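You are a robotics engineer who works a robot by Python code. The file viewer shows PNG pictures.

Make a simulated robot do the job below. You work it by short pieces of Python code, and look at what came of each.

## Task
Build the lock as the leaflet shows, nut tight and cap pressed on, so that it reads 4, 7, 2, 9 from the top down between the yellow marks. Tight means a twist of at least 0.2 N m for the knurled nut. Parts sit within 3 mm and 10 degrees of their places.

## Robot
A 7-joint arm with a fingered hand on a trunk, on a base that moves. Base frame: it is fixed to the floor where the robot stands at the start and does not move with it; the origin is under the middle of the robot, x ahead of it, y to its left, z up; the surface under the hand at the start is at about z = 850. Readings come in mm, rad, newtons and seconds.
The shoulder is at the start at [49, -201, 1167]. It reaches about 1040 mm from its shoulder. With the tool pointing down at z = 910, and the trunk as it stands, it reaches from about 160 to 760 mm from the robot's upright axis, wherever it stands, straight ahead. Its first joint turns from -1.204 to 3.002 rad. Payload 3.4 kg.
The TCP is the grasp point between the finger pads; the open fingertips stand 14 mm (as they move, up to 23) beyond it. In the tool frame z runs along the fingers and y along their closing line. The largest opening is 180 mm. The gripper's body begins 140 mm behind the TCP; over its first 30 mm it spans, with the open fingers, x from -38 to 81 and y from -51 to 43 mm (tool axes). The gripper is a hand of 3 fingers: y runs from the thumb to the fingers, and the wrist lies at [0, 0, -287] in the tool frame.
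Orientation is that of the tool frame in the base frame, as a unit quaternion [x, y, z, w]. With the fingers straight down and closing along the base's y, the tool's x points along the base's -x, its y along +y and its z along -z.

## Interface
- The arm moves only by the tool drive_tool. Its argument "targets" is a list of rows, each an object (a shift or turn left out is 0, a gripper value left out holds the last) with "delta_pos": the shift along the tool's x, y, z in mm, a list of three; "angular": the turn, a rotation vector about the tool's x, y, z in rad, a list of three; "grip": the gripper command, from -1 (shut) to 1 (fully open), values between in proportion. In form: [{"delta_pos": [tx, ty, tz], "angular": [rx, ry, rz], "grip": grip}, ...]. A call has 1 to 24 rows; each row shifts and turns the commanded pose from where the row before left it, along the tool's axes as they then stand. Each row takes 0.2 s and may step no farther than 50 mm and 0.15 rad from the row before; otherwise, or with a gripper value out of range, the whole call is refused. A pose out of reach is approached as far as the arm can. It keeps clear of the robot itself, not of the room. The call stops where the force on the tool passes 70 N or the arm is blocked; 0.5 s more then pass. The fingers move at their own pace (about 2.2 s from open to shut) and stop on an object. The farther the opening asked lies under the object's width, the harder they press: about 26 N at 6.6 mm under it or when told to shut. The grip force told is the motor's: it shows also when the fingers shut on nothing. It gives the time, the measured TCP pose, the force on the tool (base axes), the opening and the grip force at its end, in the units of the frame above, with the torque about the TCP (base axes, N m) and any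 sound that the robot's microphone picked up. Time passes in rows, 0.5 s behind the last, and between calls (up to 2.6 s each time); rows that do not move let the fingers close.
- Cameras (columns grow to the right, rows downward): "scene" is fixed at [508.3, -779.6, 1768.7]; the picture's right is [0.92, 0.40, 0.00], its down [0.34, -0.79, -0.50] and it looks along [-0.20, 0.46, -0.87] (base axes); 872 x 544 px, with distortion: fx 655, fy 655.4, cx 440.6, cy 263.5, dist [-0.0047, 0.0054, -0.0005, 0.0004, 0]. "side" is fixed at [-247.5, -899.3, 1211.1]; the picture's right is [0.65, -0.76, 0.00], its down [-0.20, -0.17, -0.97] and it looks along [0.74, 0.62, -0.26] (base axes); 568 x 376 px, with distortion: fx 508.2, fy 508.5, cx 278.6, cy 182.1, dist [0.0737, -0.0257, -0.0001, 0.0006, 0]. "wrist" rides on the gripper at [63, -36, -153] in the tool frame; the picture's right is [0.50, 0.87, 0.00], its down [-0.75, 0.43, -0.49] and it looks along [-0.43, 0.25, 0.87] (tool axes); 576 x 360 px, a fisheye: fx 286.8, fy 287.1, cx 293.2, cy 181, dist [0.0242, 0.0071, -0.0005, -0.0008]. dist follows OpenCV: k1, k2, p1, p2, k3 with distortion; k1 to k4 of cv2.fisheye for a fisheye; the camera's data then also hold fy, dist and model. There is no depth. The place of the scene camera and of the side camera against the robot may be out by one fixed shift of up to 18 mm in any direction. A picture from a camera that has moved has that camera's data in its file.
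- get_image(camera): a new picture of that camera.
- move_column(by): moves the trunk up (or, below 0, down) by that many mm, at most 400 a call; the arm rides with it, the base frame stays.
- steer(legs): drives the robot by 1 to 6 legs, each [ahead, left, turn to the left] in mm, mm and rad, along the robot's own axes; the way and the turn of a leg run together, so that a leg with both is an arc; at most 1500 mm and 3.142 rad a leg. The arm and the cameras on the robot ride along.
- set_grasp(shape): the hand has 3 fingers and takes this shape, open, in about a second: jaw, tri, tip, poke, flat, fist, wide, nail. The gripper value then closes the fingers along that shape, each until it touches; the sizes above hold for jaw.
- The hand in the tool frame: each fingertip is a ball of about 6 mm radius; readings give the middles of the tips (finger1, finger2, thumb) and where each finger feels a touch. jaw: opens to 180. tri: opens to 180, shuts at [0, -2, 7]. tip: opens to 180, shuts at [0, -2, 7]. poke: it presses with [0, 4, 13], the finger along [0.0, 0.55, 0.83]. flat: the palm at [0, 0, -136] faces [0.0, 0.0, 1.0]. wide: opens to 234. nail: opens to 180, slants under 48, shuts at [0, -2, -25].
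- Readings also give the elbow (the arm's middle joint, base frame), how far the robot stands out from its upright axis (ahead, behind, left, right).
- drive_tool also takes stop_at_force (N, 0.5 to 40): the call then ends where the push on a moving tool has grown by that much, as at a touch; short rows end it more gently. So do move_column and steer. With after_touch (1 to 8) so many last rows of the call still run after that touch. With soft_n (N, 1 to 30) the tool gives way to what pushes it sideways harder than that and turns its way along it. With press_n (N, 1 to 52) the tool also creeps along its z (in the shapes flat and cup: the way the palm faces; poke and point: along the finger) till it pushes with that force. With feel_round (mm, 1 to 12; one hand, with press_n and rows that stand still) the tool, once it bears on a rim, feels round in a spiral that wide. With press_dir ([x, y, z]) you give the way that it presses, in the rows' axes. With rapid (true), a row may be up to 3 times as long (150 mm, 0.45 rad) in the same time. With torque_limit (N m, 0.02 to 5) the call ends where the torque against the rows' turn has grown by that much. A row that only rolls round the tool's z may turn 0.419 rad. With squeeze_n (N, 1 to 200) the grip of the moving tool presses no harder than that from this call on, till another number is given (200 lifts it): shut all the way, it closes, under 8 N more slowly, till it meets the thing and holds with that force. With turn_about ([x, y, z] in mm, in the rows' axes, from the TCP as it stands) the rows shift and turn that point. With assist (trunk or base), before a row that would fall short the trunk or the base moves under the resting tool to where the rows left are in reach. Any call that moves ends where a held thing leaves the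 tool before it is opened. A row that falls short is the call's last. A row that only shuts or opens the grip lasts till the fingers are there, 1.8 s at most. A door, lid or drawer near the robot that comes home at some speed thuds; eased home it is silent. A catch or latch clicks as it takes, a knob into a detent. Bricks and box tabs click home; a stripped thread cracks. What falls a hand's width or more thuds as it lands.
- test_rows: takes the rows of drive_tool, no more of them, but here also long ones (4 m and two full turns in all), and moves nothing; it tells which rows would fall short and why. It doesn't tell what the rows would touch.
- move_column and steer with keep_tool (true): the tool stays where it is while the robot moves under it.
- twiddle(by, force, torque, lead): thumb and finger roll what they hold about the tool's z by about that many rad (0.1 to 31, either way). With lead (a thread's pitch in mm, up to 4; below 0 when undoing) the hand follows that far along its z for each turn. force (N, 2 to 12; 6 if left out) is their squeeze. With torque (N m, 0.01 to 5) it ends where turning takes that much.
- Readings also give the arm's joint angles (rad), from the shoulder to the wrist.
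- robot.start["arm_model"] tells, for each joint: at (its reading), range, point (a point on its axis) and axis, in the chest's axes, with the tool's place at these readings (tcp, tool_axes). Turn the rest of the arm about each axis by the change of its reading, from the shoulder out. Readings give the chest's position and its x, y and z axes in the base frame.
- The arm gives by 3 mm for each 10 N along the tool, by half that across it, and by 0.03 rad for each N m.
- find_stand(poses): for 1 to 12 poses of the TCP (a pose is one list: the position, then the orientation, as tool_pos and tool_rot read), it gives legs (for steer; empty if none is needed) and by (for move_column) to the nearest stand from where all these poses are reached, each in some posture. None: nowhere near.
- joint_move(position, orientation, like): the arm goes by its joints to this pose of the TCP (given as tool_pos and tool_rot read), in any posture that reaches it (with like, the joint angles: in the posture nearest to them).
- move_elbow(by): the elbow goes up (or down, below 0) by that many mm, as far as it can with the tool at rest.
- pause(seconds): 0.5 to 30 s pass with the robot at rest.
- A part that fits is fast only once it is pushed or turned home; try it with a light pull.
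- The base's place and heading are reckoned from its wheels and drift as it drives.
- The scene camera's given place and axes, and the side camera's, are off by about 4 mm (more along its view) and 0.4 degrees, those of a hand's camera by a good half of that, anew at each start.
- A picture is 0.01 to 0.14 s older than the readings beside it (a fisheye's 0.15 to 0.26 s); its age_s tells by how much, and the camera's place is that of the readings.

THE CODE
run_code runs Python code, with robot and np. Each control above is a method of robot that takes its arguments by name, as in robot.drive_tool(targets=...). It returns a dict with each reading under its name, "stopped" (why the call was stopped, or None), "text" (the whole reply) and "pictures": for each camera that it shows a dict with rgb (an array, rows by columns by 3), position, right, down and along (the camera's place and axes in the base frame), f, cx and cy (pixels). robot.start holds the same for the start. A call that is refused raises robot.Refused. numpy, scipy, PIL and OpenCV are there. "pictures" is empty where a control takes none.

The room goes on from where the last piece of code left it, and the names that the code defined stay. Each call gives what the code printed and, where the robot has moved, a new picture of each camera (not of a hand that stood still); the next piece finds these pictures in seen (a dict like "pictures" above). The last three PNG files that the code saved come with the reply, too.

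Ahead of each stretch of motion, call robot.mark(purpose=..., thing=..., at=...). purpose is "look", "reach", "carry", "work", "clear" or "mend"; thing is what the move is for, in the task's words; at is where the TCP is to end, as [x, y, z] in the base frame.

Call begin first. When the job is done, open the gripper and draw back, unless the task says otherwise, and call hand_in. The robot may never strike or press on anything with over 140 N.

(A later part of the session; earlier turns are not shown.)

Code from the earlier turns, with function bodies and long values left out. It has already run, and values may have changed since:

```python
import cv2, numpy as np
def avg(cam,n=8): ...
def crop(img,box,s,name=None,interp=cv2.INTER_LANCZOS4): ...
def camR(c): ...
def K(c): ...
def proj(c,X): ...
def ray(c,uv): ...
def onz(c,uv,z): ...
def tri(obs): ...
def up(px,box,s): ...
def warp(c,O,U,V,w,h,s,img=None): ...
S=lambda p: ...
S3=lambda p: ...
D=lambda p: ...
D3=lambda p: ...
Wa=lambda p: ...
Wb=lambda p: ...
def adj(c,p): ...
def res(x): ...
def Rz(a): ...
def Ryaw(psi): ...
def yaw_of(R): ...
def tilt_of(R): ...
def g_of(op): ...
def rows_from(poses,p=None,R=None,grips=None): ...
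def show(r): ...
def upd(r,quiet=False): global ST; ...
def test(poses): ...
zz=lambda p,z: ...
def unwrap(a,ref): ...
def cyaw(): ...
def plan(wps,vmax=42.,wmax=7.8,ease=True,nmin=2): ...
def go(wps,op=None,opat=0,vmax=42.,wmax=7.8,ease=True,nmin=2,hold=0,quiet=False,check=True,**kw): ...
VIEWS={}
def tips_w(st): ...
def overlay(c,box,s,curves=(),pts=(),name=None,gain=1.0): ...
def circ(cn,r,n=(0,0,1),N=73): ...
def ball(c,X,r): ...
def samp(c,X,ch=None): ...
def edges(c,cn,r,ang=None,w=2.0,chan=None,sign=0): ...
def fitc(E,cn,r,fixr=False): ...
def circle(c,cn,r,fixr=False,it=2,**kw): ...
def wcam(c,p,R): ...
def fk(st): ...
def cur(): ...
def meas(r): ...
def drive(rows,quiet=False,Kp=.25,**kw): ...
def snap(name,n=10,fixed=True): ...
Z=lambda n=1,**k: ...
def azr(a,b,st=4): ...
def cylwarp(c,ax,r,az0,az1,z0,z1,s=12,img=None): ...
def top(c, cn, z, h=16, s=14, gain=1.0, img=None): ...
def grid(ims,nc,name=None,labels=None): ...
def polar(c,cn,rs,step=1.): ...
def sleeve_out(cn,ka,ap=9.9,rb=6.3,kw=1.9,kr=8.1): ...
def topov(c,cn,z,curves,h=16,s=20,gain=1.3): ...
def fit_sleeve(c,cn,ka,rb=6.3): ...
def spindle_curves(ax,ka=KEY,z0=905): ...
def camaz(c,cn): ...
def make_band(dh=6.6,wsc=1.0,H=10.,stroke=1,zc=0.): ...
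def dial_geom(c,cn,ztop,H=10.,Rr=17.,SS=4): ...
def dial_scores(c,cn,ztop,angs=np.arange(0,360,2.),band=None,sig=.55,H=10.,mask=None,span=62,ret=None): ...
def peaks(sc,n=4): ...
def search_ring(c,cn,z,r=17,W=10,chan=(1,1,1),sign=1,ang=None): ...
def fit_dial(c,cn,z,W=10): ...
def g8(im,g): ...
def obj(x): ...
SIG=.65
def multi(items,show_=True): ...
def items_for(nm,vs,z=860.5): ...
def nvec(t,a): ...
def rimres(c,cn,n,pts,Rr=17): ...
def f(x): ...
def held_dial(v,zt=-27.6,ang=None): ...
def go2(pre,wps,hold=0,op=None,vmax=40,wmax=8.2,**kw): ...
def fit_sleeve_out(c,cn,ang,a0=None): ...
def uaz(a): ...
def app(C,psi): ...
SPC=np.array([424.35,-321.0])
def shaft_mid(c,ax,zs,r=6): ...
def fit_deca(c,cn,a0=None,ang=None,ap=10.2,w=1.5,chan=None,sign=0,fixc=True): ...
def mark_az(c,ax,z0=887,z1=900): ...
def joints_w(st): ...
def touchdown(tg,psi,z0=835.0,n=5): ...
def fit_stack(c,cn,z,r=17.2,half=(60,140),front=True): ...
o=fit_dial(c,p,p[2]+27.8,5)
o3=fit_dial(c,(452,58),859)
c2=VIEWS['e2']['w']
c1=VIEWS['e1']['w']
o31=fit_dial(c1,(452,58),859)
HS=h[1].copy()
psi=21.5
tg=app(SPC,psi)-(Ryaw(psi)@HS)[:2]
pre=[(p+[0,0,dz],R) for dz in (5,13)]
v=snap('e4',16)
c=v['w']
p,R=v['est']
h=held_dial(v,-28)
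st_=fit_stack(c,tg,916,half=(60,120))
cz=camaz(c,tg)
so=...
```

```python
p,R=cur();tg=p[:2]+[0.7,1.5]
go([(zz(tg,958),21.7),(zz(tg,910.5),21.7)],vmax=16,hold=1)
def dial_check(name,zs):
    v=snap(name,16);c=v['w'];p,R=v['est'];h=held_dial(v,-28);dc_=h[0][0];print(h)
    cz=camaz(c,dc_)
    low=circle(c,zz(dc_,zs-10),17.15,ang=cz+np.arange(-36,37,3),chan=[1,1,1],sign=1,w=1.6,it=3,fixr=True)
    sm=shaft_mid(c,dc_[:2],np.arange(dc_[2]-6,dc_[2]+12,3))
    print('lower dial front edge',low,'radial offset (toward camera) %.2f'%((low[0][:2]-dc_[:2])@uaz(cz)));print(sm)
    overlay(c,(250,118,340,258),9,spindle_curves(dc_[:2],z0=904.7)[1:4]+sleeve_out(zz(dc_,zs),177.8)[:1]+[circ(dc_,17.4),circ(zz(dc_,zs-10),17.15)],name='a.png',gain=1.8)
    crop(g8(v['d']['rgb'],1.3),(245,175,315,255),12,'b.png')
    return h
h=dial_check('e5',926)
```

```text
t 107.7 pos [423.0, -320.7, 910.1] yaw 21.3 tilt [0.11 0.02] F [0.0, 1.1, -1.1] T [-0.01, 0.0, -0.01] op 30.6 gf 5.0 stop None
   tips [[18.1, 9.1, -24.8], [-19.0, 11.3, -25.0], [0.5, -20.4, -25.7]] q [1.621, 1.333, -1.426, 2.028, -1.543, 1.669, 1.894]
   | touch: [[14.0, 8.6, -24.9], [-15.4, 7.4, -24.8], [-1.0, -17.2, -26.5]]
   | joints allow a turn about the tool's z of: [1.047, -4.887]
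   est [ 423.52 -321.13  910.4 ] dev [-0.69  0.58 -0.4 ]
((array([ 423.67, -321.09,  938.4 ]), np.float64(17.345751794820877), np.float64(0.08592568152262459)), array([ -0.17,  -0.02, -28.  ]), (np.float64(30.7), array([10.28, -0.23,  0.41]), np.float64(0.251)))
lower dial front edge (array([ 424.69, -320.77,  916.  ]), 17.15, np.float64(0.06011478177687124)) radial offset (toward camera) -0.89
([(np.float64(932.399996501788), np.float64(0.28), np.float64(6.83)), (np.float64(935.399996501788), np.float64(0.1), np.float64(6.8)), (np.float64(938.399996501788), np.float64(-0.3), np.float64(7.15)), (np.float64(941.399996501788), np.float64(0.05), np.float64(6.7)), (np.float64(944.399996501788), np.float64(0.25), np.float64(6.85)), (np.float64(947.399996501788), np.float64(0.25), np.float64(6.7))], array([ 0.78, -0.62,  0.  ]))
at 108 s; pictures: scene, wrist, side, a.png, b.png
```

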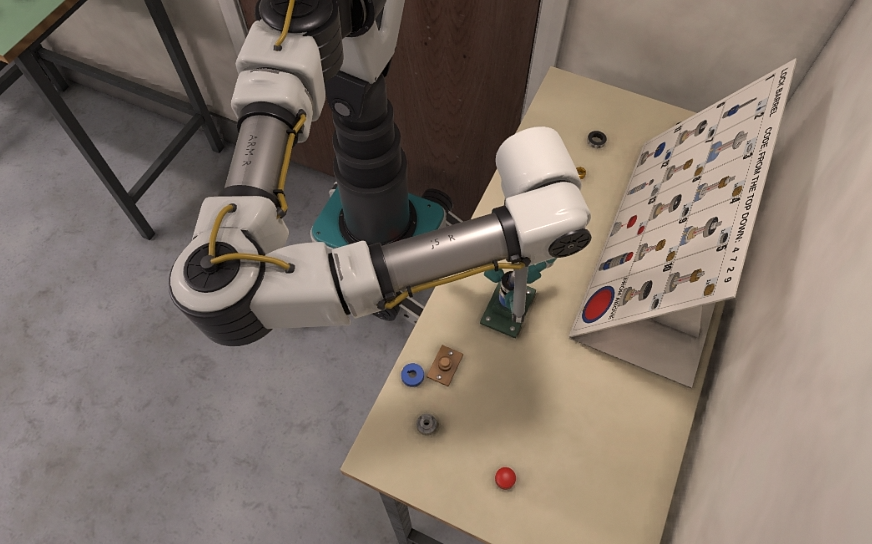

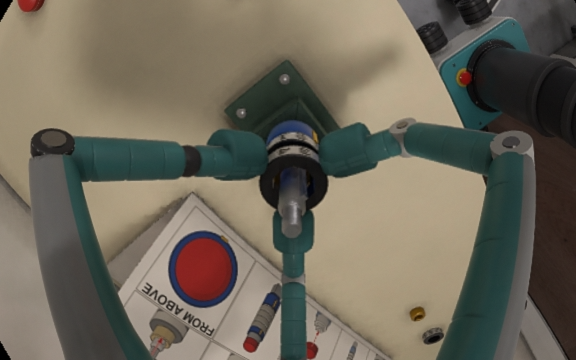

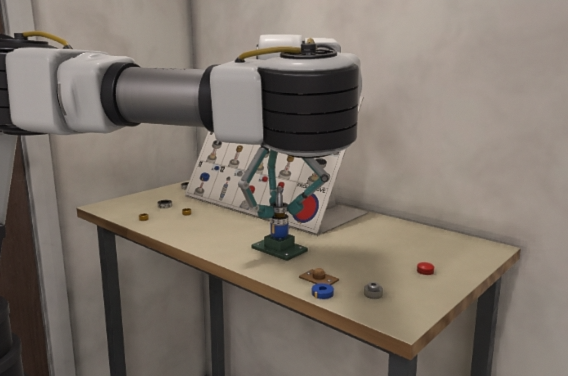

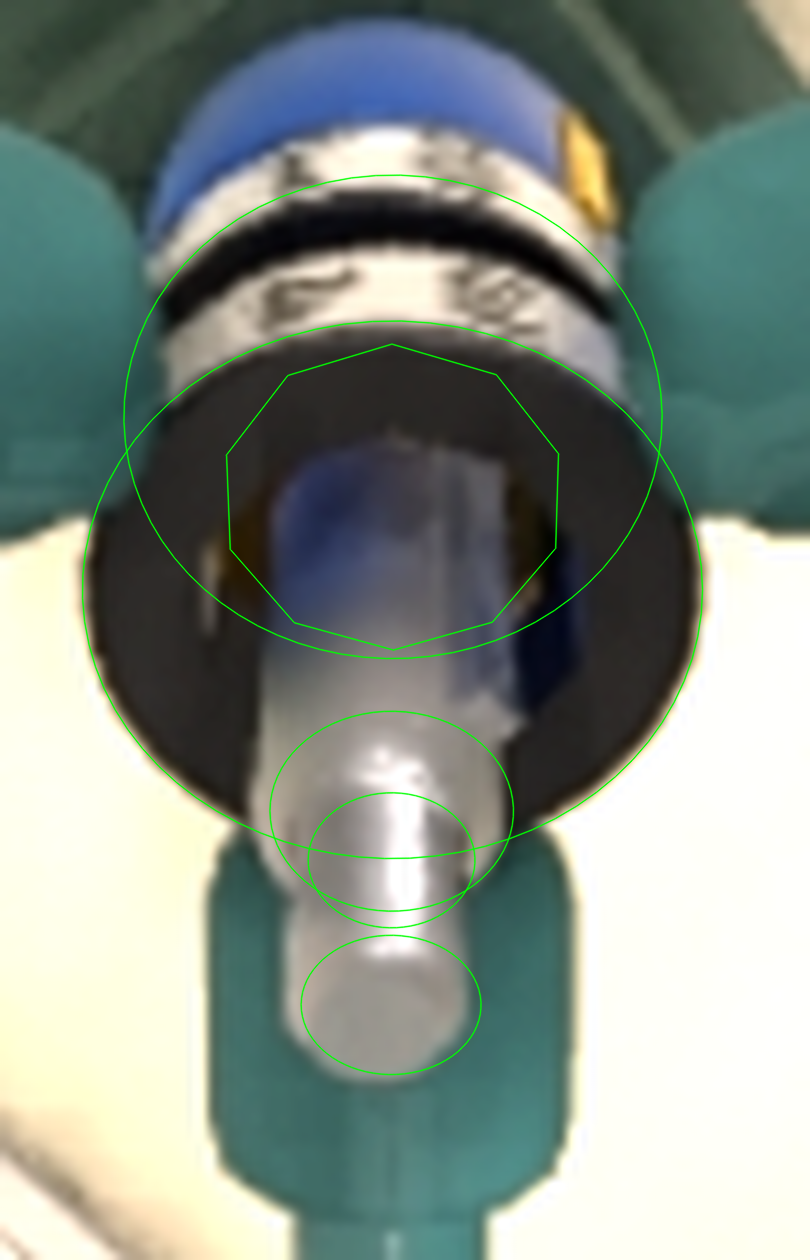

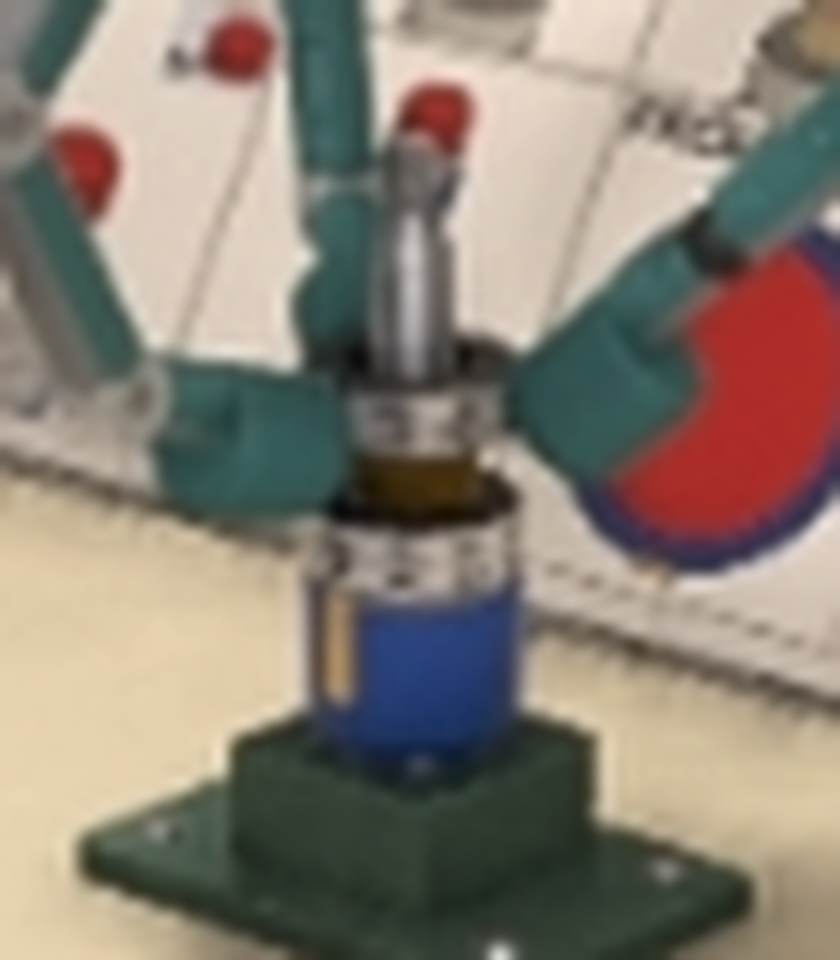

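```python
robot.mark(purpose='work',thing='dial for the 2',at=[424,-321,897])
p,R=cur()
rows=rows_from([(p+[0.7,0.05,-0.6],Ryaw(21.9)),(p+[0.7,0.05,-1.6],Ryaw(21.9))])+Z(13)
r=drive(rows,press_n=3)
v=snap('e6',16);c=v['w'];h=held_dial(v,-28);print(h)
crop(g8(c['rgb'],1.8),(245,120,345,240),11,'a.png');crop(g8(v['d']['rgb'],1.3),(245,175,315,255),12,'b.png');
```

```text
t 111.3 pos [423.7, -320.3, 897.5] yaw 21.8 tilt [ 0.02 -0.11] F [-1.3, 0.7, 4.1] T [-0.03, -0.05, 0.03] op 27.1 gf 5.0 stop None
   tips [[15.5, 8.8, -25.8], [-15.9, 10.2, -26.3], [-1.0, -19.9, -25.9]] q [1.597, 1.333, -1.435, 2.026, -1.562, 1.641, 1.883]
   | mean force: [-0.24, 0.09, 0.94]
   | touch: [[11.8, 7.0, -23.5], [-14.3, 8.1, -23.4], [0.2, -17.2, -26.3]]
   | joints allow a turn about the tool's z of: [1.047, -4.712]
   est [ 423.7 -320.3  897.5] dev [ -0.52   0.78 -11.3 ]
((array([ 425.99, -320.18,  925.5 ]), np.float64(17.733205893111265), np.float64(0.09037139901516511)), array([ -2.16,  -0.76, -28.  ]), (np.float64(32.1), array([10.2 , -0.19,  0.53]), np.float64(0.215)))
at 111 s; pictures: scene, wrist, side, a.png, b.png
```

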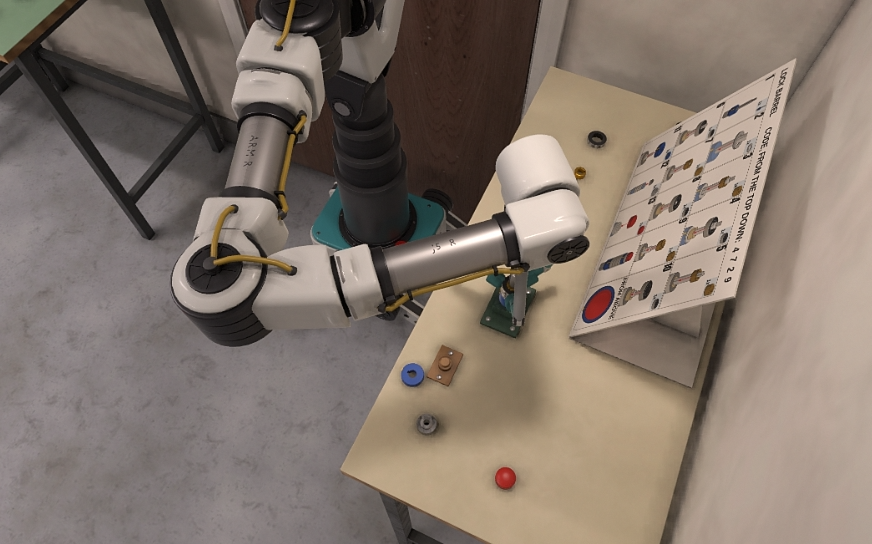

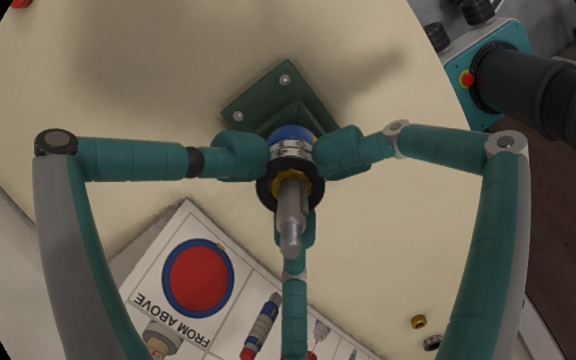

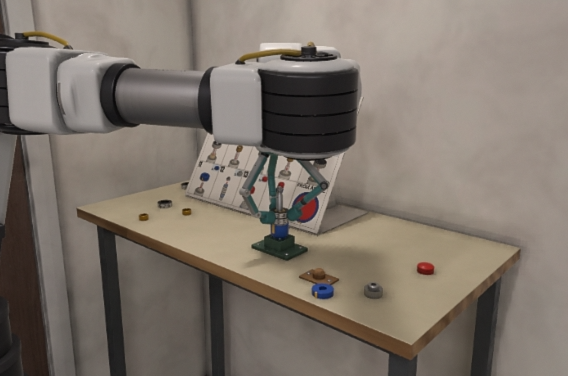

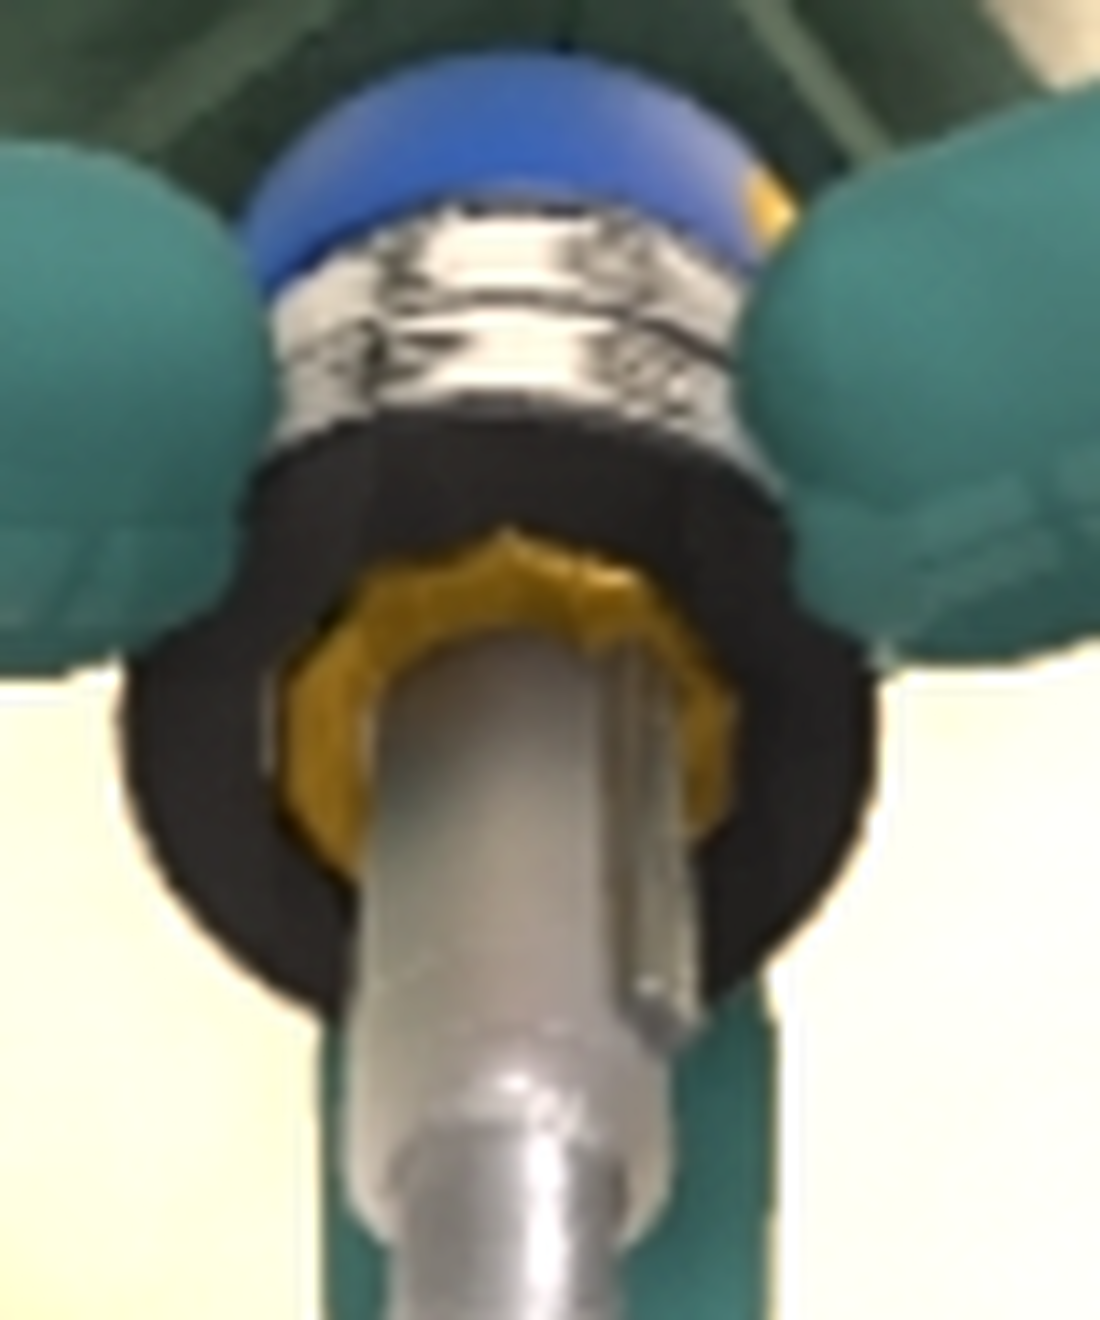

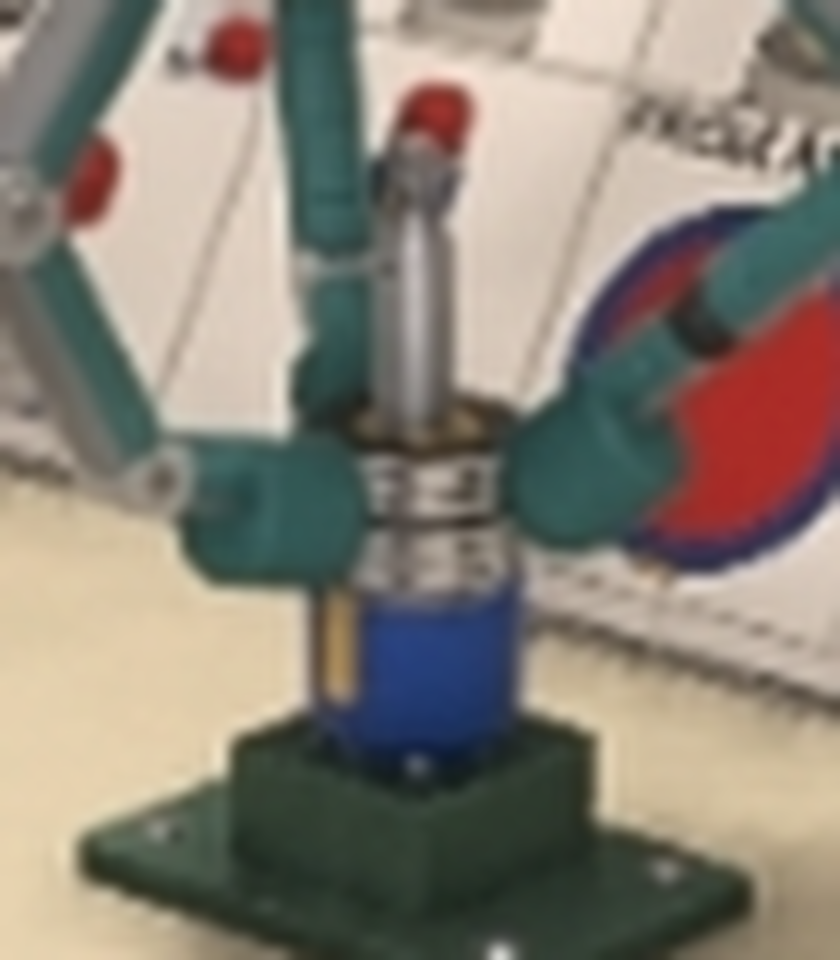

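```python
ims=[]
for nm,cn in(('C',(448,-26)),('D',(364,18))):
    for n in ('e1','e2','c7','start'):
        c_=VIEWS[n]['w'];c0=search_ring(c_,cn,859.8,6.4,9,(1,.5,0),1)
        ims.append(top(c_,c0,859.8,14,12,1.7));print(nm,n,c0)
grid(ims,4,'a.png');
```

```text
C e1 [450.  -24.5 859.8]
C e2 [449.5 -23.  859.8]
C c7 [451.  -22.  859.8]
C start [448.  -27.5 859.8]
D e1 [364.   19.  859.8]
D e2 [362.5  22.  859.8]
D c7 [367.   13.5 859.8]
D start [363.   16.  859.8]
at 111 s; pictures: a.png
```

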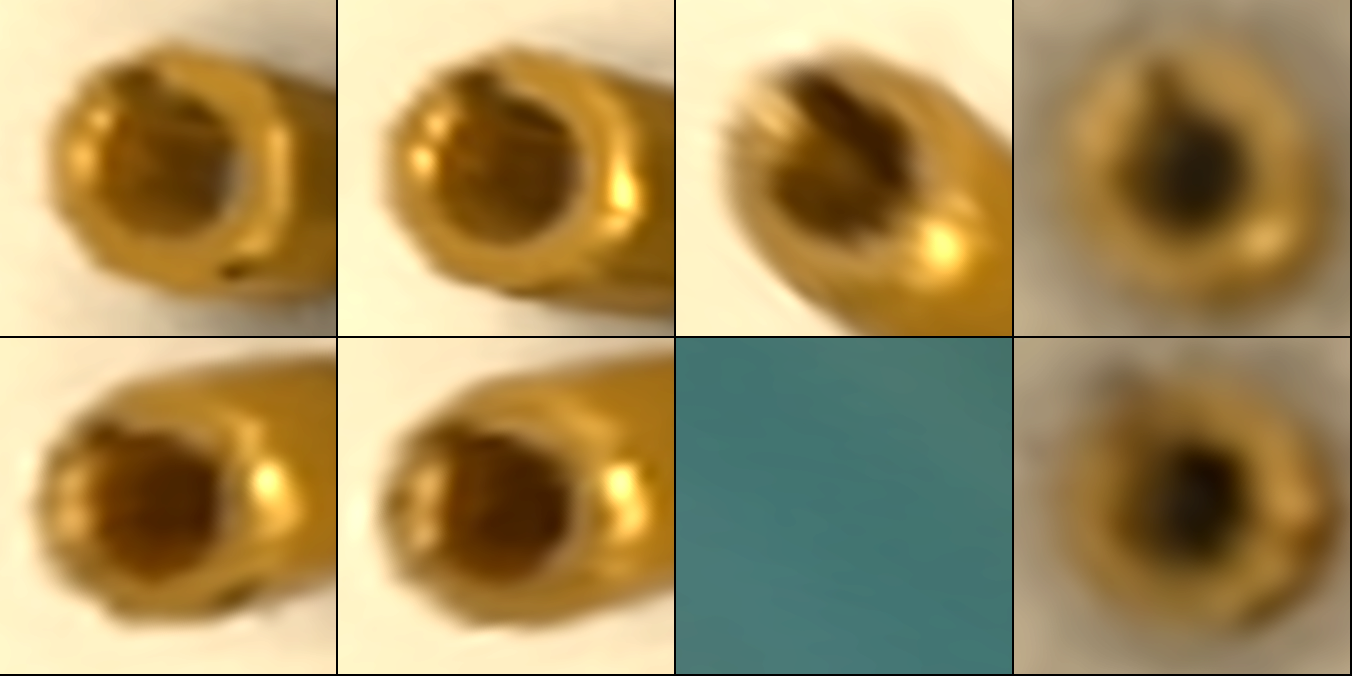

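```python
robot.mark(purpose='clear',thing='dial for the 2',at=[424,-321,965])
p,R=cur()
drive(Z(1,grip=g_of(45)),quiet=True)
robot.mark(purpose='reach',thing='brass sleeve',at=[448,-27,832])
go([(zz(p,930),22),((424,-317,968),22),((428,-250,970),23),((442,-80,915),25),((448,-27.5,866),25)],op=36,opat=5,hold=2)
v=snap('f1',16);c=v['w'];p,R=v['est']
c0=search_ring(c,p,860,6.4,7,(1,.5,0),1);o=fit_sleeve(c,c0,19);print(o,R.T@(o[0]-p))
crop(g8(v['d']['rgb'],1.3),(250,190,310,255),14,'b.png');crop(g8(c['rgb'],1.5),(0,0,576,360),2.5,'a.png');
```

```text
t 115.6 pos [446.8, -27.8, 865.7] yaw 24.8 tilt [0.09 0.14] F [0.2, -0.1, 0.0] T [-0.01, -0.01, 0.01] op 35.5 gf 0.0 stop None
   tips [[20.7, 12.6, -24.9], [-21.5, 12.0, -25.2], [-0.4, -24.5, -24.8]] q [1.581, 0.557, -1.499, 1.888, -1.637, 1.62, 2.463]
   | mean force: [0.21, 0.2, -0.39]
   | joints allow a turn about the tool's z of: [0.524, -5.411]
   est [447.7  -27.58 865.92] dev [-1.2 -0.3 -0.3]
(array([447.99, -25.04, 860.  ]), np.float64(6.222691502644865), np.float64(0.10613372831604462), np.float64(17.0), np.float64(34.0)) [-1.33  2.17  5.93]
at 116 s; pictures: scene, wrist, side, b.png, a.png
```

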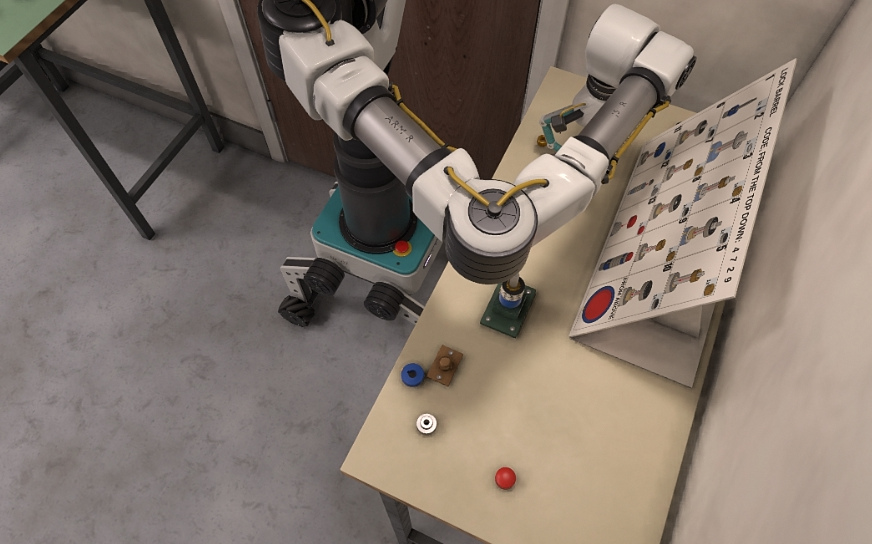

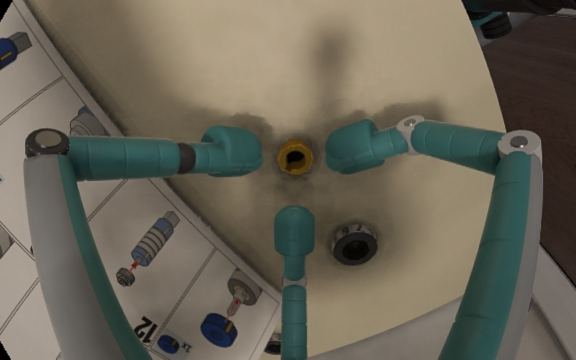

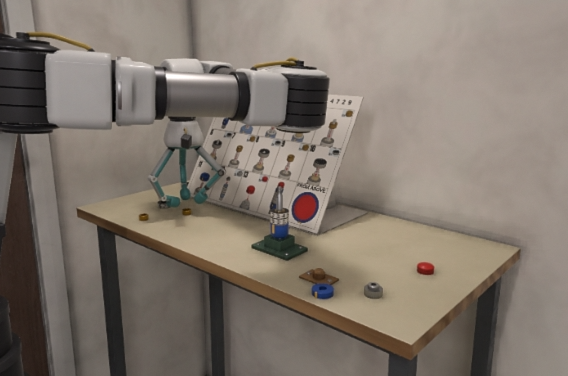

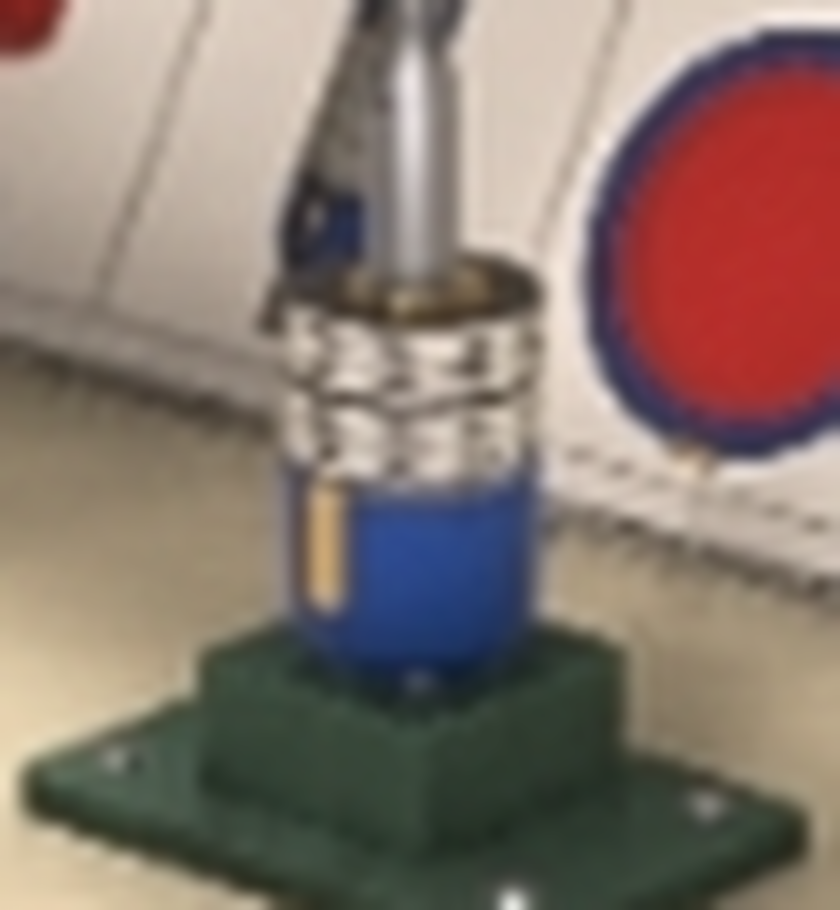

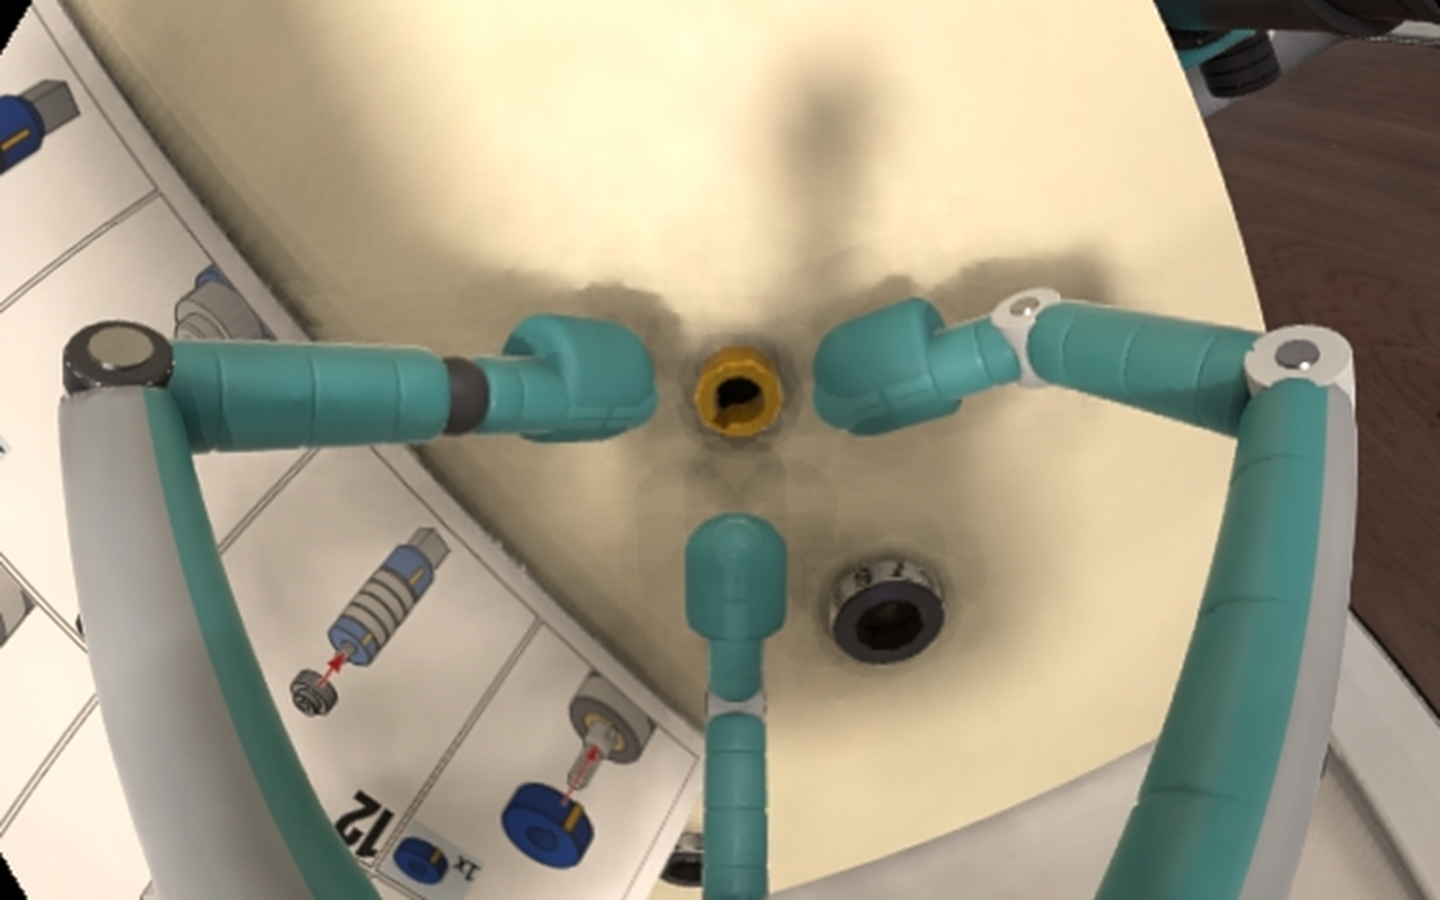

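```python
touchdown((448.0,-25.2),25,834.0)
v=snap('f2',6,False);c=v['w'];p,R=v['est'];o=fit_sleeve(c,search_ring(c,p,p[2]+28.2,6.4,5,(1,.5,0),1),17);off=R.T@(o[0]-p);print(o,off)
if np.hypot(*off[:2])<2.2:
    r=drive(Z(3,grip=-1),press_n=3,squeeze_n=6)
    v=snap('f3');c=v['w'];p,R=v['est'];o=fit_sleeve(c,p+[0,0,28.4],17);print(o,R.T@(o[0]-p),cyaw())
grid([topov(c,o[0],o[0][2],sleeve_out(o[0],o[3]),14,20,1.5),crop(g8(c['rgb'],1.4),(255,140,335,215),8)],2,'a.png');
```

```text
t 118.0 pos [448.9, -26.8, 831.8] yaw 24.7 tilt [0.2  0.16] F [-1.2, -0.4, 3.7] T [-0.09, -0.03, -0.01] op 35.6 gf 0.1 stop None
   tips [[20.7, 12.6, -24.9], [-21.5, 12.0, -25.2], [-0.4, -24.5, -24.8]] q [1.532, 0.553, -1.527, 1.876, -1.695, 1.58, 2.457]
   | mean force: [-0.24, -0.66, 1.72]
   | touch: [-, -, [0.8, -22.7, -17.7]]
   | joints allow a turn about the tool's z of: [0.524, -5.411]
   est [448.9 -26.8 831.8] dev [ 0.42 -1.25 -2.12]
(array([447.88, -25.94, 860.  ]), np.float64(6.300851967869297), np.float64(0.052929596754916375), np.float64(17.25), np.float64(32.5)) [  0.52   1.23 -28.2 ]
t 119.6 pos [449.2, -26.8, 830.4] yaw 24.8 tilt [0.09 0.14] F [-0.3, -0.3, 2.6] T [-0.01, 0.02, -0.03] op 17.7 gf 6.1 stop None
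   tips [[12.2, 7.6, -25.1], [-13.4, 6.9, -25.0], [0.3, -13.8, -26.1]] q [1.532, 0.553, -1.527, 1.878, -1.693, 1.58, 2.457]
   | mean force: [0.25, -0.92, 1.17]
   | touch: [[8.7, 5.1, -24.8], [-9.8, 5.2, -24.7], [1.4, -10.6, -23.9]]
   | joints allow a turn about the tool's z of: [0.524, -5.411]
   est [449.2 -26.8 830.4] dev [ 0.3  0.  -1.4]
(array([449.11, -26.2 , 858.8 ]), np.float64(6.21896335131896), np.float64(0.10279673869422012), np.float64(15.75), np.float64(31.5)) [ -0.22   0.61 -28.4 ] 24.875852940453314
at 120 s; pictures: scene, wrist, side, a.png
```

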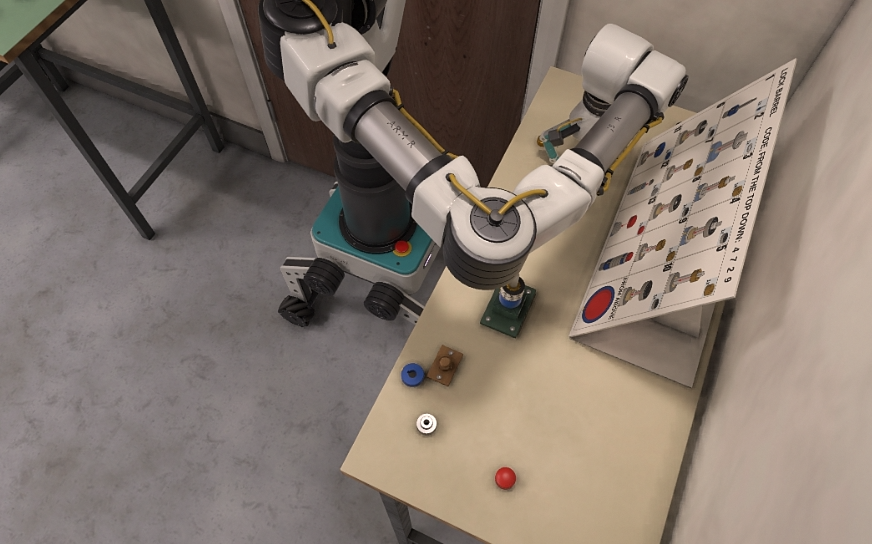

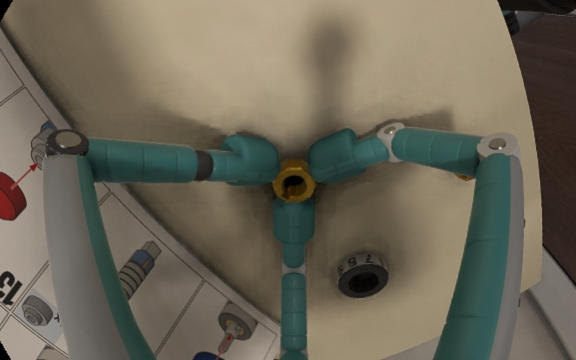

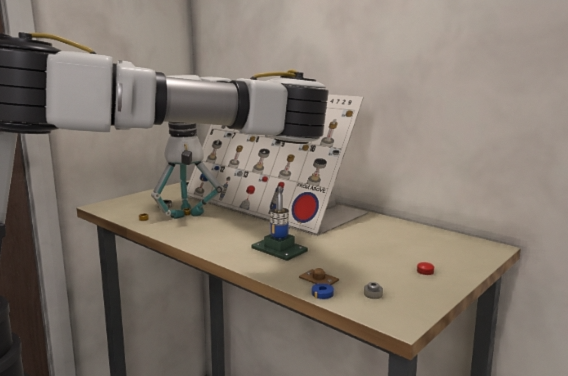

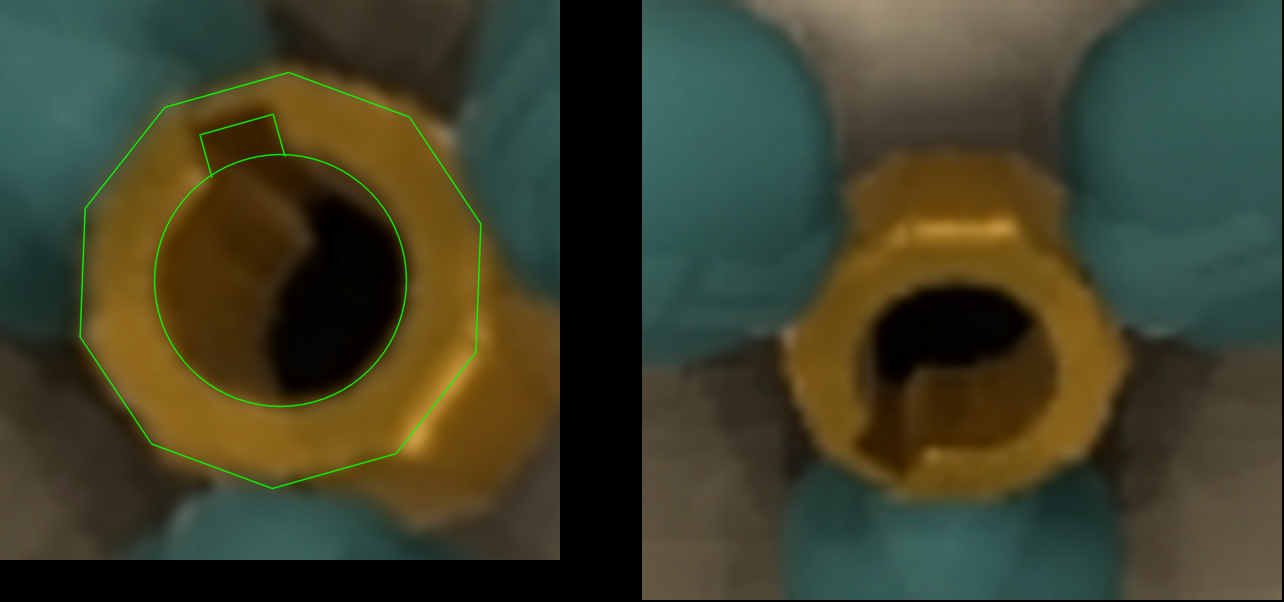

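```python
robot.mark(purpose='carry',thing='brass sleeve',at=[426,-320,908])
HS=R.T@(o[0]-p);KW=17.3-cyaw();psi=177.8-KW
p,R=cur();tg=app(SPC,psi)-(Ryaw(psi)@HS)[:2]
pre=[(p+[0,0,dz],R) for dz in (5,13)]
go2(pre,[((440,-50,892),45),((428,-180,960),115),((426,-298,973),172),(zz(tg,964),psi)],hold=2,wmax=8.4)
def sleeve_hover(name,zs):
    v=snap(name,16);c=v['w'];p,R=v['est'];sc=p+R@HS
    st_=fit_stack(c,sc,zs,half=(60,115));print('sleeve',sc,'stack',st_,'diff',st_[0][:2]-sc[:2])
    print(shaft_mid(c,st_[0][:2],np.arange(zs+6,956,5.)))
    overlay(c,(255,90,335,210),11,spindle_curves(st_[0],z0=904.7)[1:4]+[circ(st_[0],st_[1])]+sleeve_out(sc,KW+cyaw()),name='a.png',gain=1.7)
    return st_[0][:2]-sc[:2]
dd=sleeve_hover('f4',926)
```

```text
t 124.7 pos [427.4, -318.2, 965.2] yaw -174.5 tilt [-0.01  0.11] F [0.8, -0.3, 0.0] T [0.0, 0.01, -0.01] op 18.3 gf 5.9 stop None
   tips [[12.9, 7.0, -25.0], [-13.4, 6.9, -25.0], [0.5, -14.2, -26.0]] q [1.648, 1.295, -1.293, 1.99, -1.475, 1.808, -0.962]
   | touch: [[8.5, 4.0, -24.8], [-9.8, 5.6, -25.3], [1.6, -11.0, -27.1]]
   | joints allow a turn about the tool's z of: [3.84, -1.92]
   est [ 426.7  -318.79  964.3 ] dev [0.93 0.78 1.2 ]
t 125.0 pos [427.3, -318.2, 965.0] yaw -174.5 tilt [-0.12  0.11] F [0.8, 0.2, 0.4] T [0.0, -0.01, 0.01] op 18.3 gf 6.1 stop None
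   tips [[12.9, 7.0, -25.0], [-13.4, 6.9, -25.0], [0.5, -14.2, -26.0]] q [1.648, 1.295, -1.295, 1.99, -1.475, 1.808, -0.962]
   | mean force: [-0.03, -0.11, -0.49]
   | touch: [[8.2, 4.4, -25.3], [-8.7, 4.5, -24.6], [0.7, -11.8, -25.4]]
   | joints allow a turn about the tool's z of: [3.84, -1.92]
   est [ 426.85 -318.64  964.47] dev [0.6  0.59 0.7 ]
sleeve [ 426.71 -319.29  992.87] stack (array([ 425.38, -319.91,  926.  ]), np.float64(17.08580738904742), np.float64(0.17731269550693796)) diff [-1.33 -0.61]
([(np.float64(932.0), np.float64(0.33), np.float64(5.93)), (np.float64(937.0), np.float64(0.3), np.float64(6.45)), (np.float64(942.0), np.float64(0.4), np.float64(6.4)), (np.float64(947.0), np.float64(0.35), np.float64(6.2)), (np.float64(952.0), np.float64(0.33), np.float64(6.08))], array([-0.58,  0.82,  0.  ]))
at 125 s; pictures: scene, wrist, side, a.png
```

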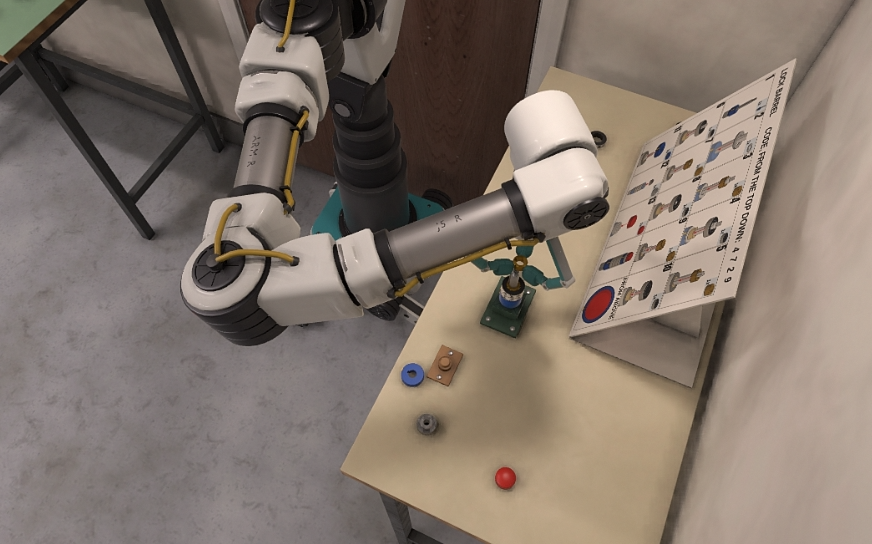

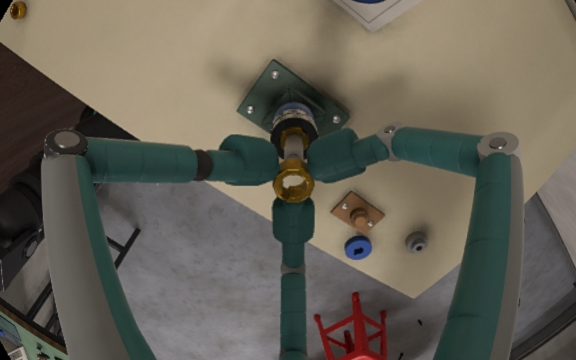

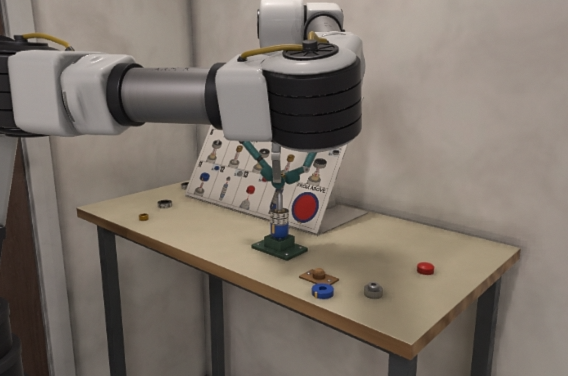

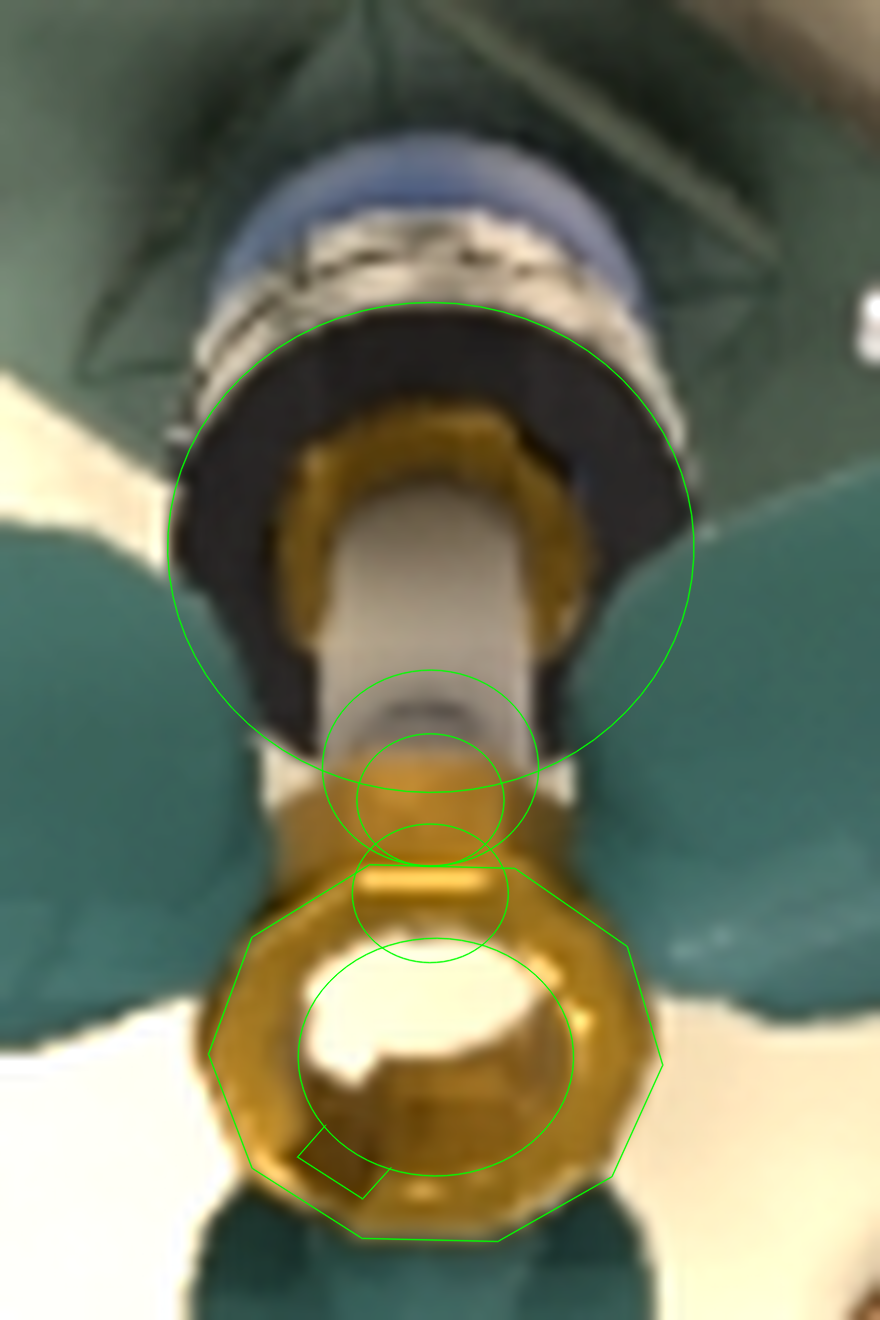

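```python
p,R=cur();tg=p[:2]+[-1.2,-0.75];psi=185.0
zs=[962,958,953,949,946,943,940.5,938,935.5,933,929,924,919,914.5,911,908.5,907,906.2]
r=drive(rows_from([(zz(tg,z),Ryaw(psi)) for z in zs]),stop_at_force=3.2)
v=snap('f5',10);c=v['w']
crop(g8(c['rgb'],1.6),(250,115,340,255),9,'a.png');crop(g8(v['d']['rgb'],1.3),(245,175,315,255),12,'b.png');
```

```text
t 129.5 pos [425.4, -319.1, 907.5] yaw -175.0 tilt [-0.12  0.22] F [-0.7, -0.2, 1.7] T [0.01, -0.02, -0.03] op 14.2 gf 5.3 stop stopped in row 18: the force on the tool changed by as much as was asked; the commanded pose now lies on the row's line, as far along as the tool got
   tips [[9.6, 5.3, -25.8], [-10.6, 5.7, -26.5], [0.1, -11.1, -27.1]] q [1.545, 1.321, -1.333, 2.019, -1.552, 1.691, -0.963]
   | touch: [[8.9, 4.3, -24.4], [-9.1, 4.8, -23.0], [0.2, -8.6, -24.7]]
   | joints allow a turn about the tool's z of: [3.84, -1.92]
   | stopped in row 18: the force on the tool changed by as much as was asked; the commanded pose now lies on the row's line, as far along as the tool got
   est [ 425.4 -319.1  907.5] dev [-0.25  0.29  1.3 ]
at 129 s; pictures: scene, wrist, side, a.png, b.png
```

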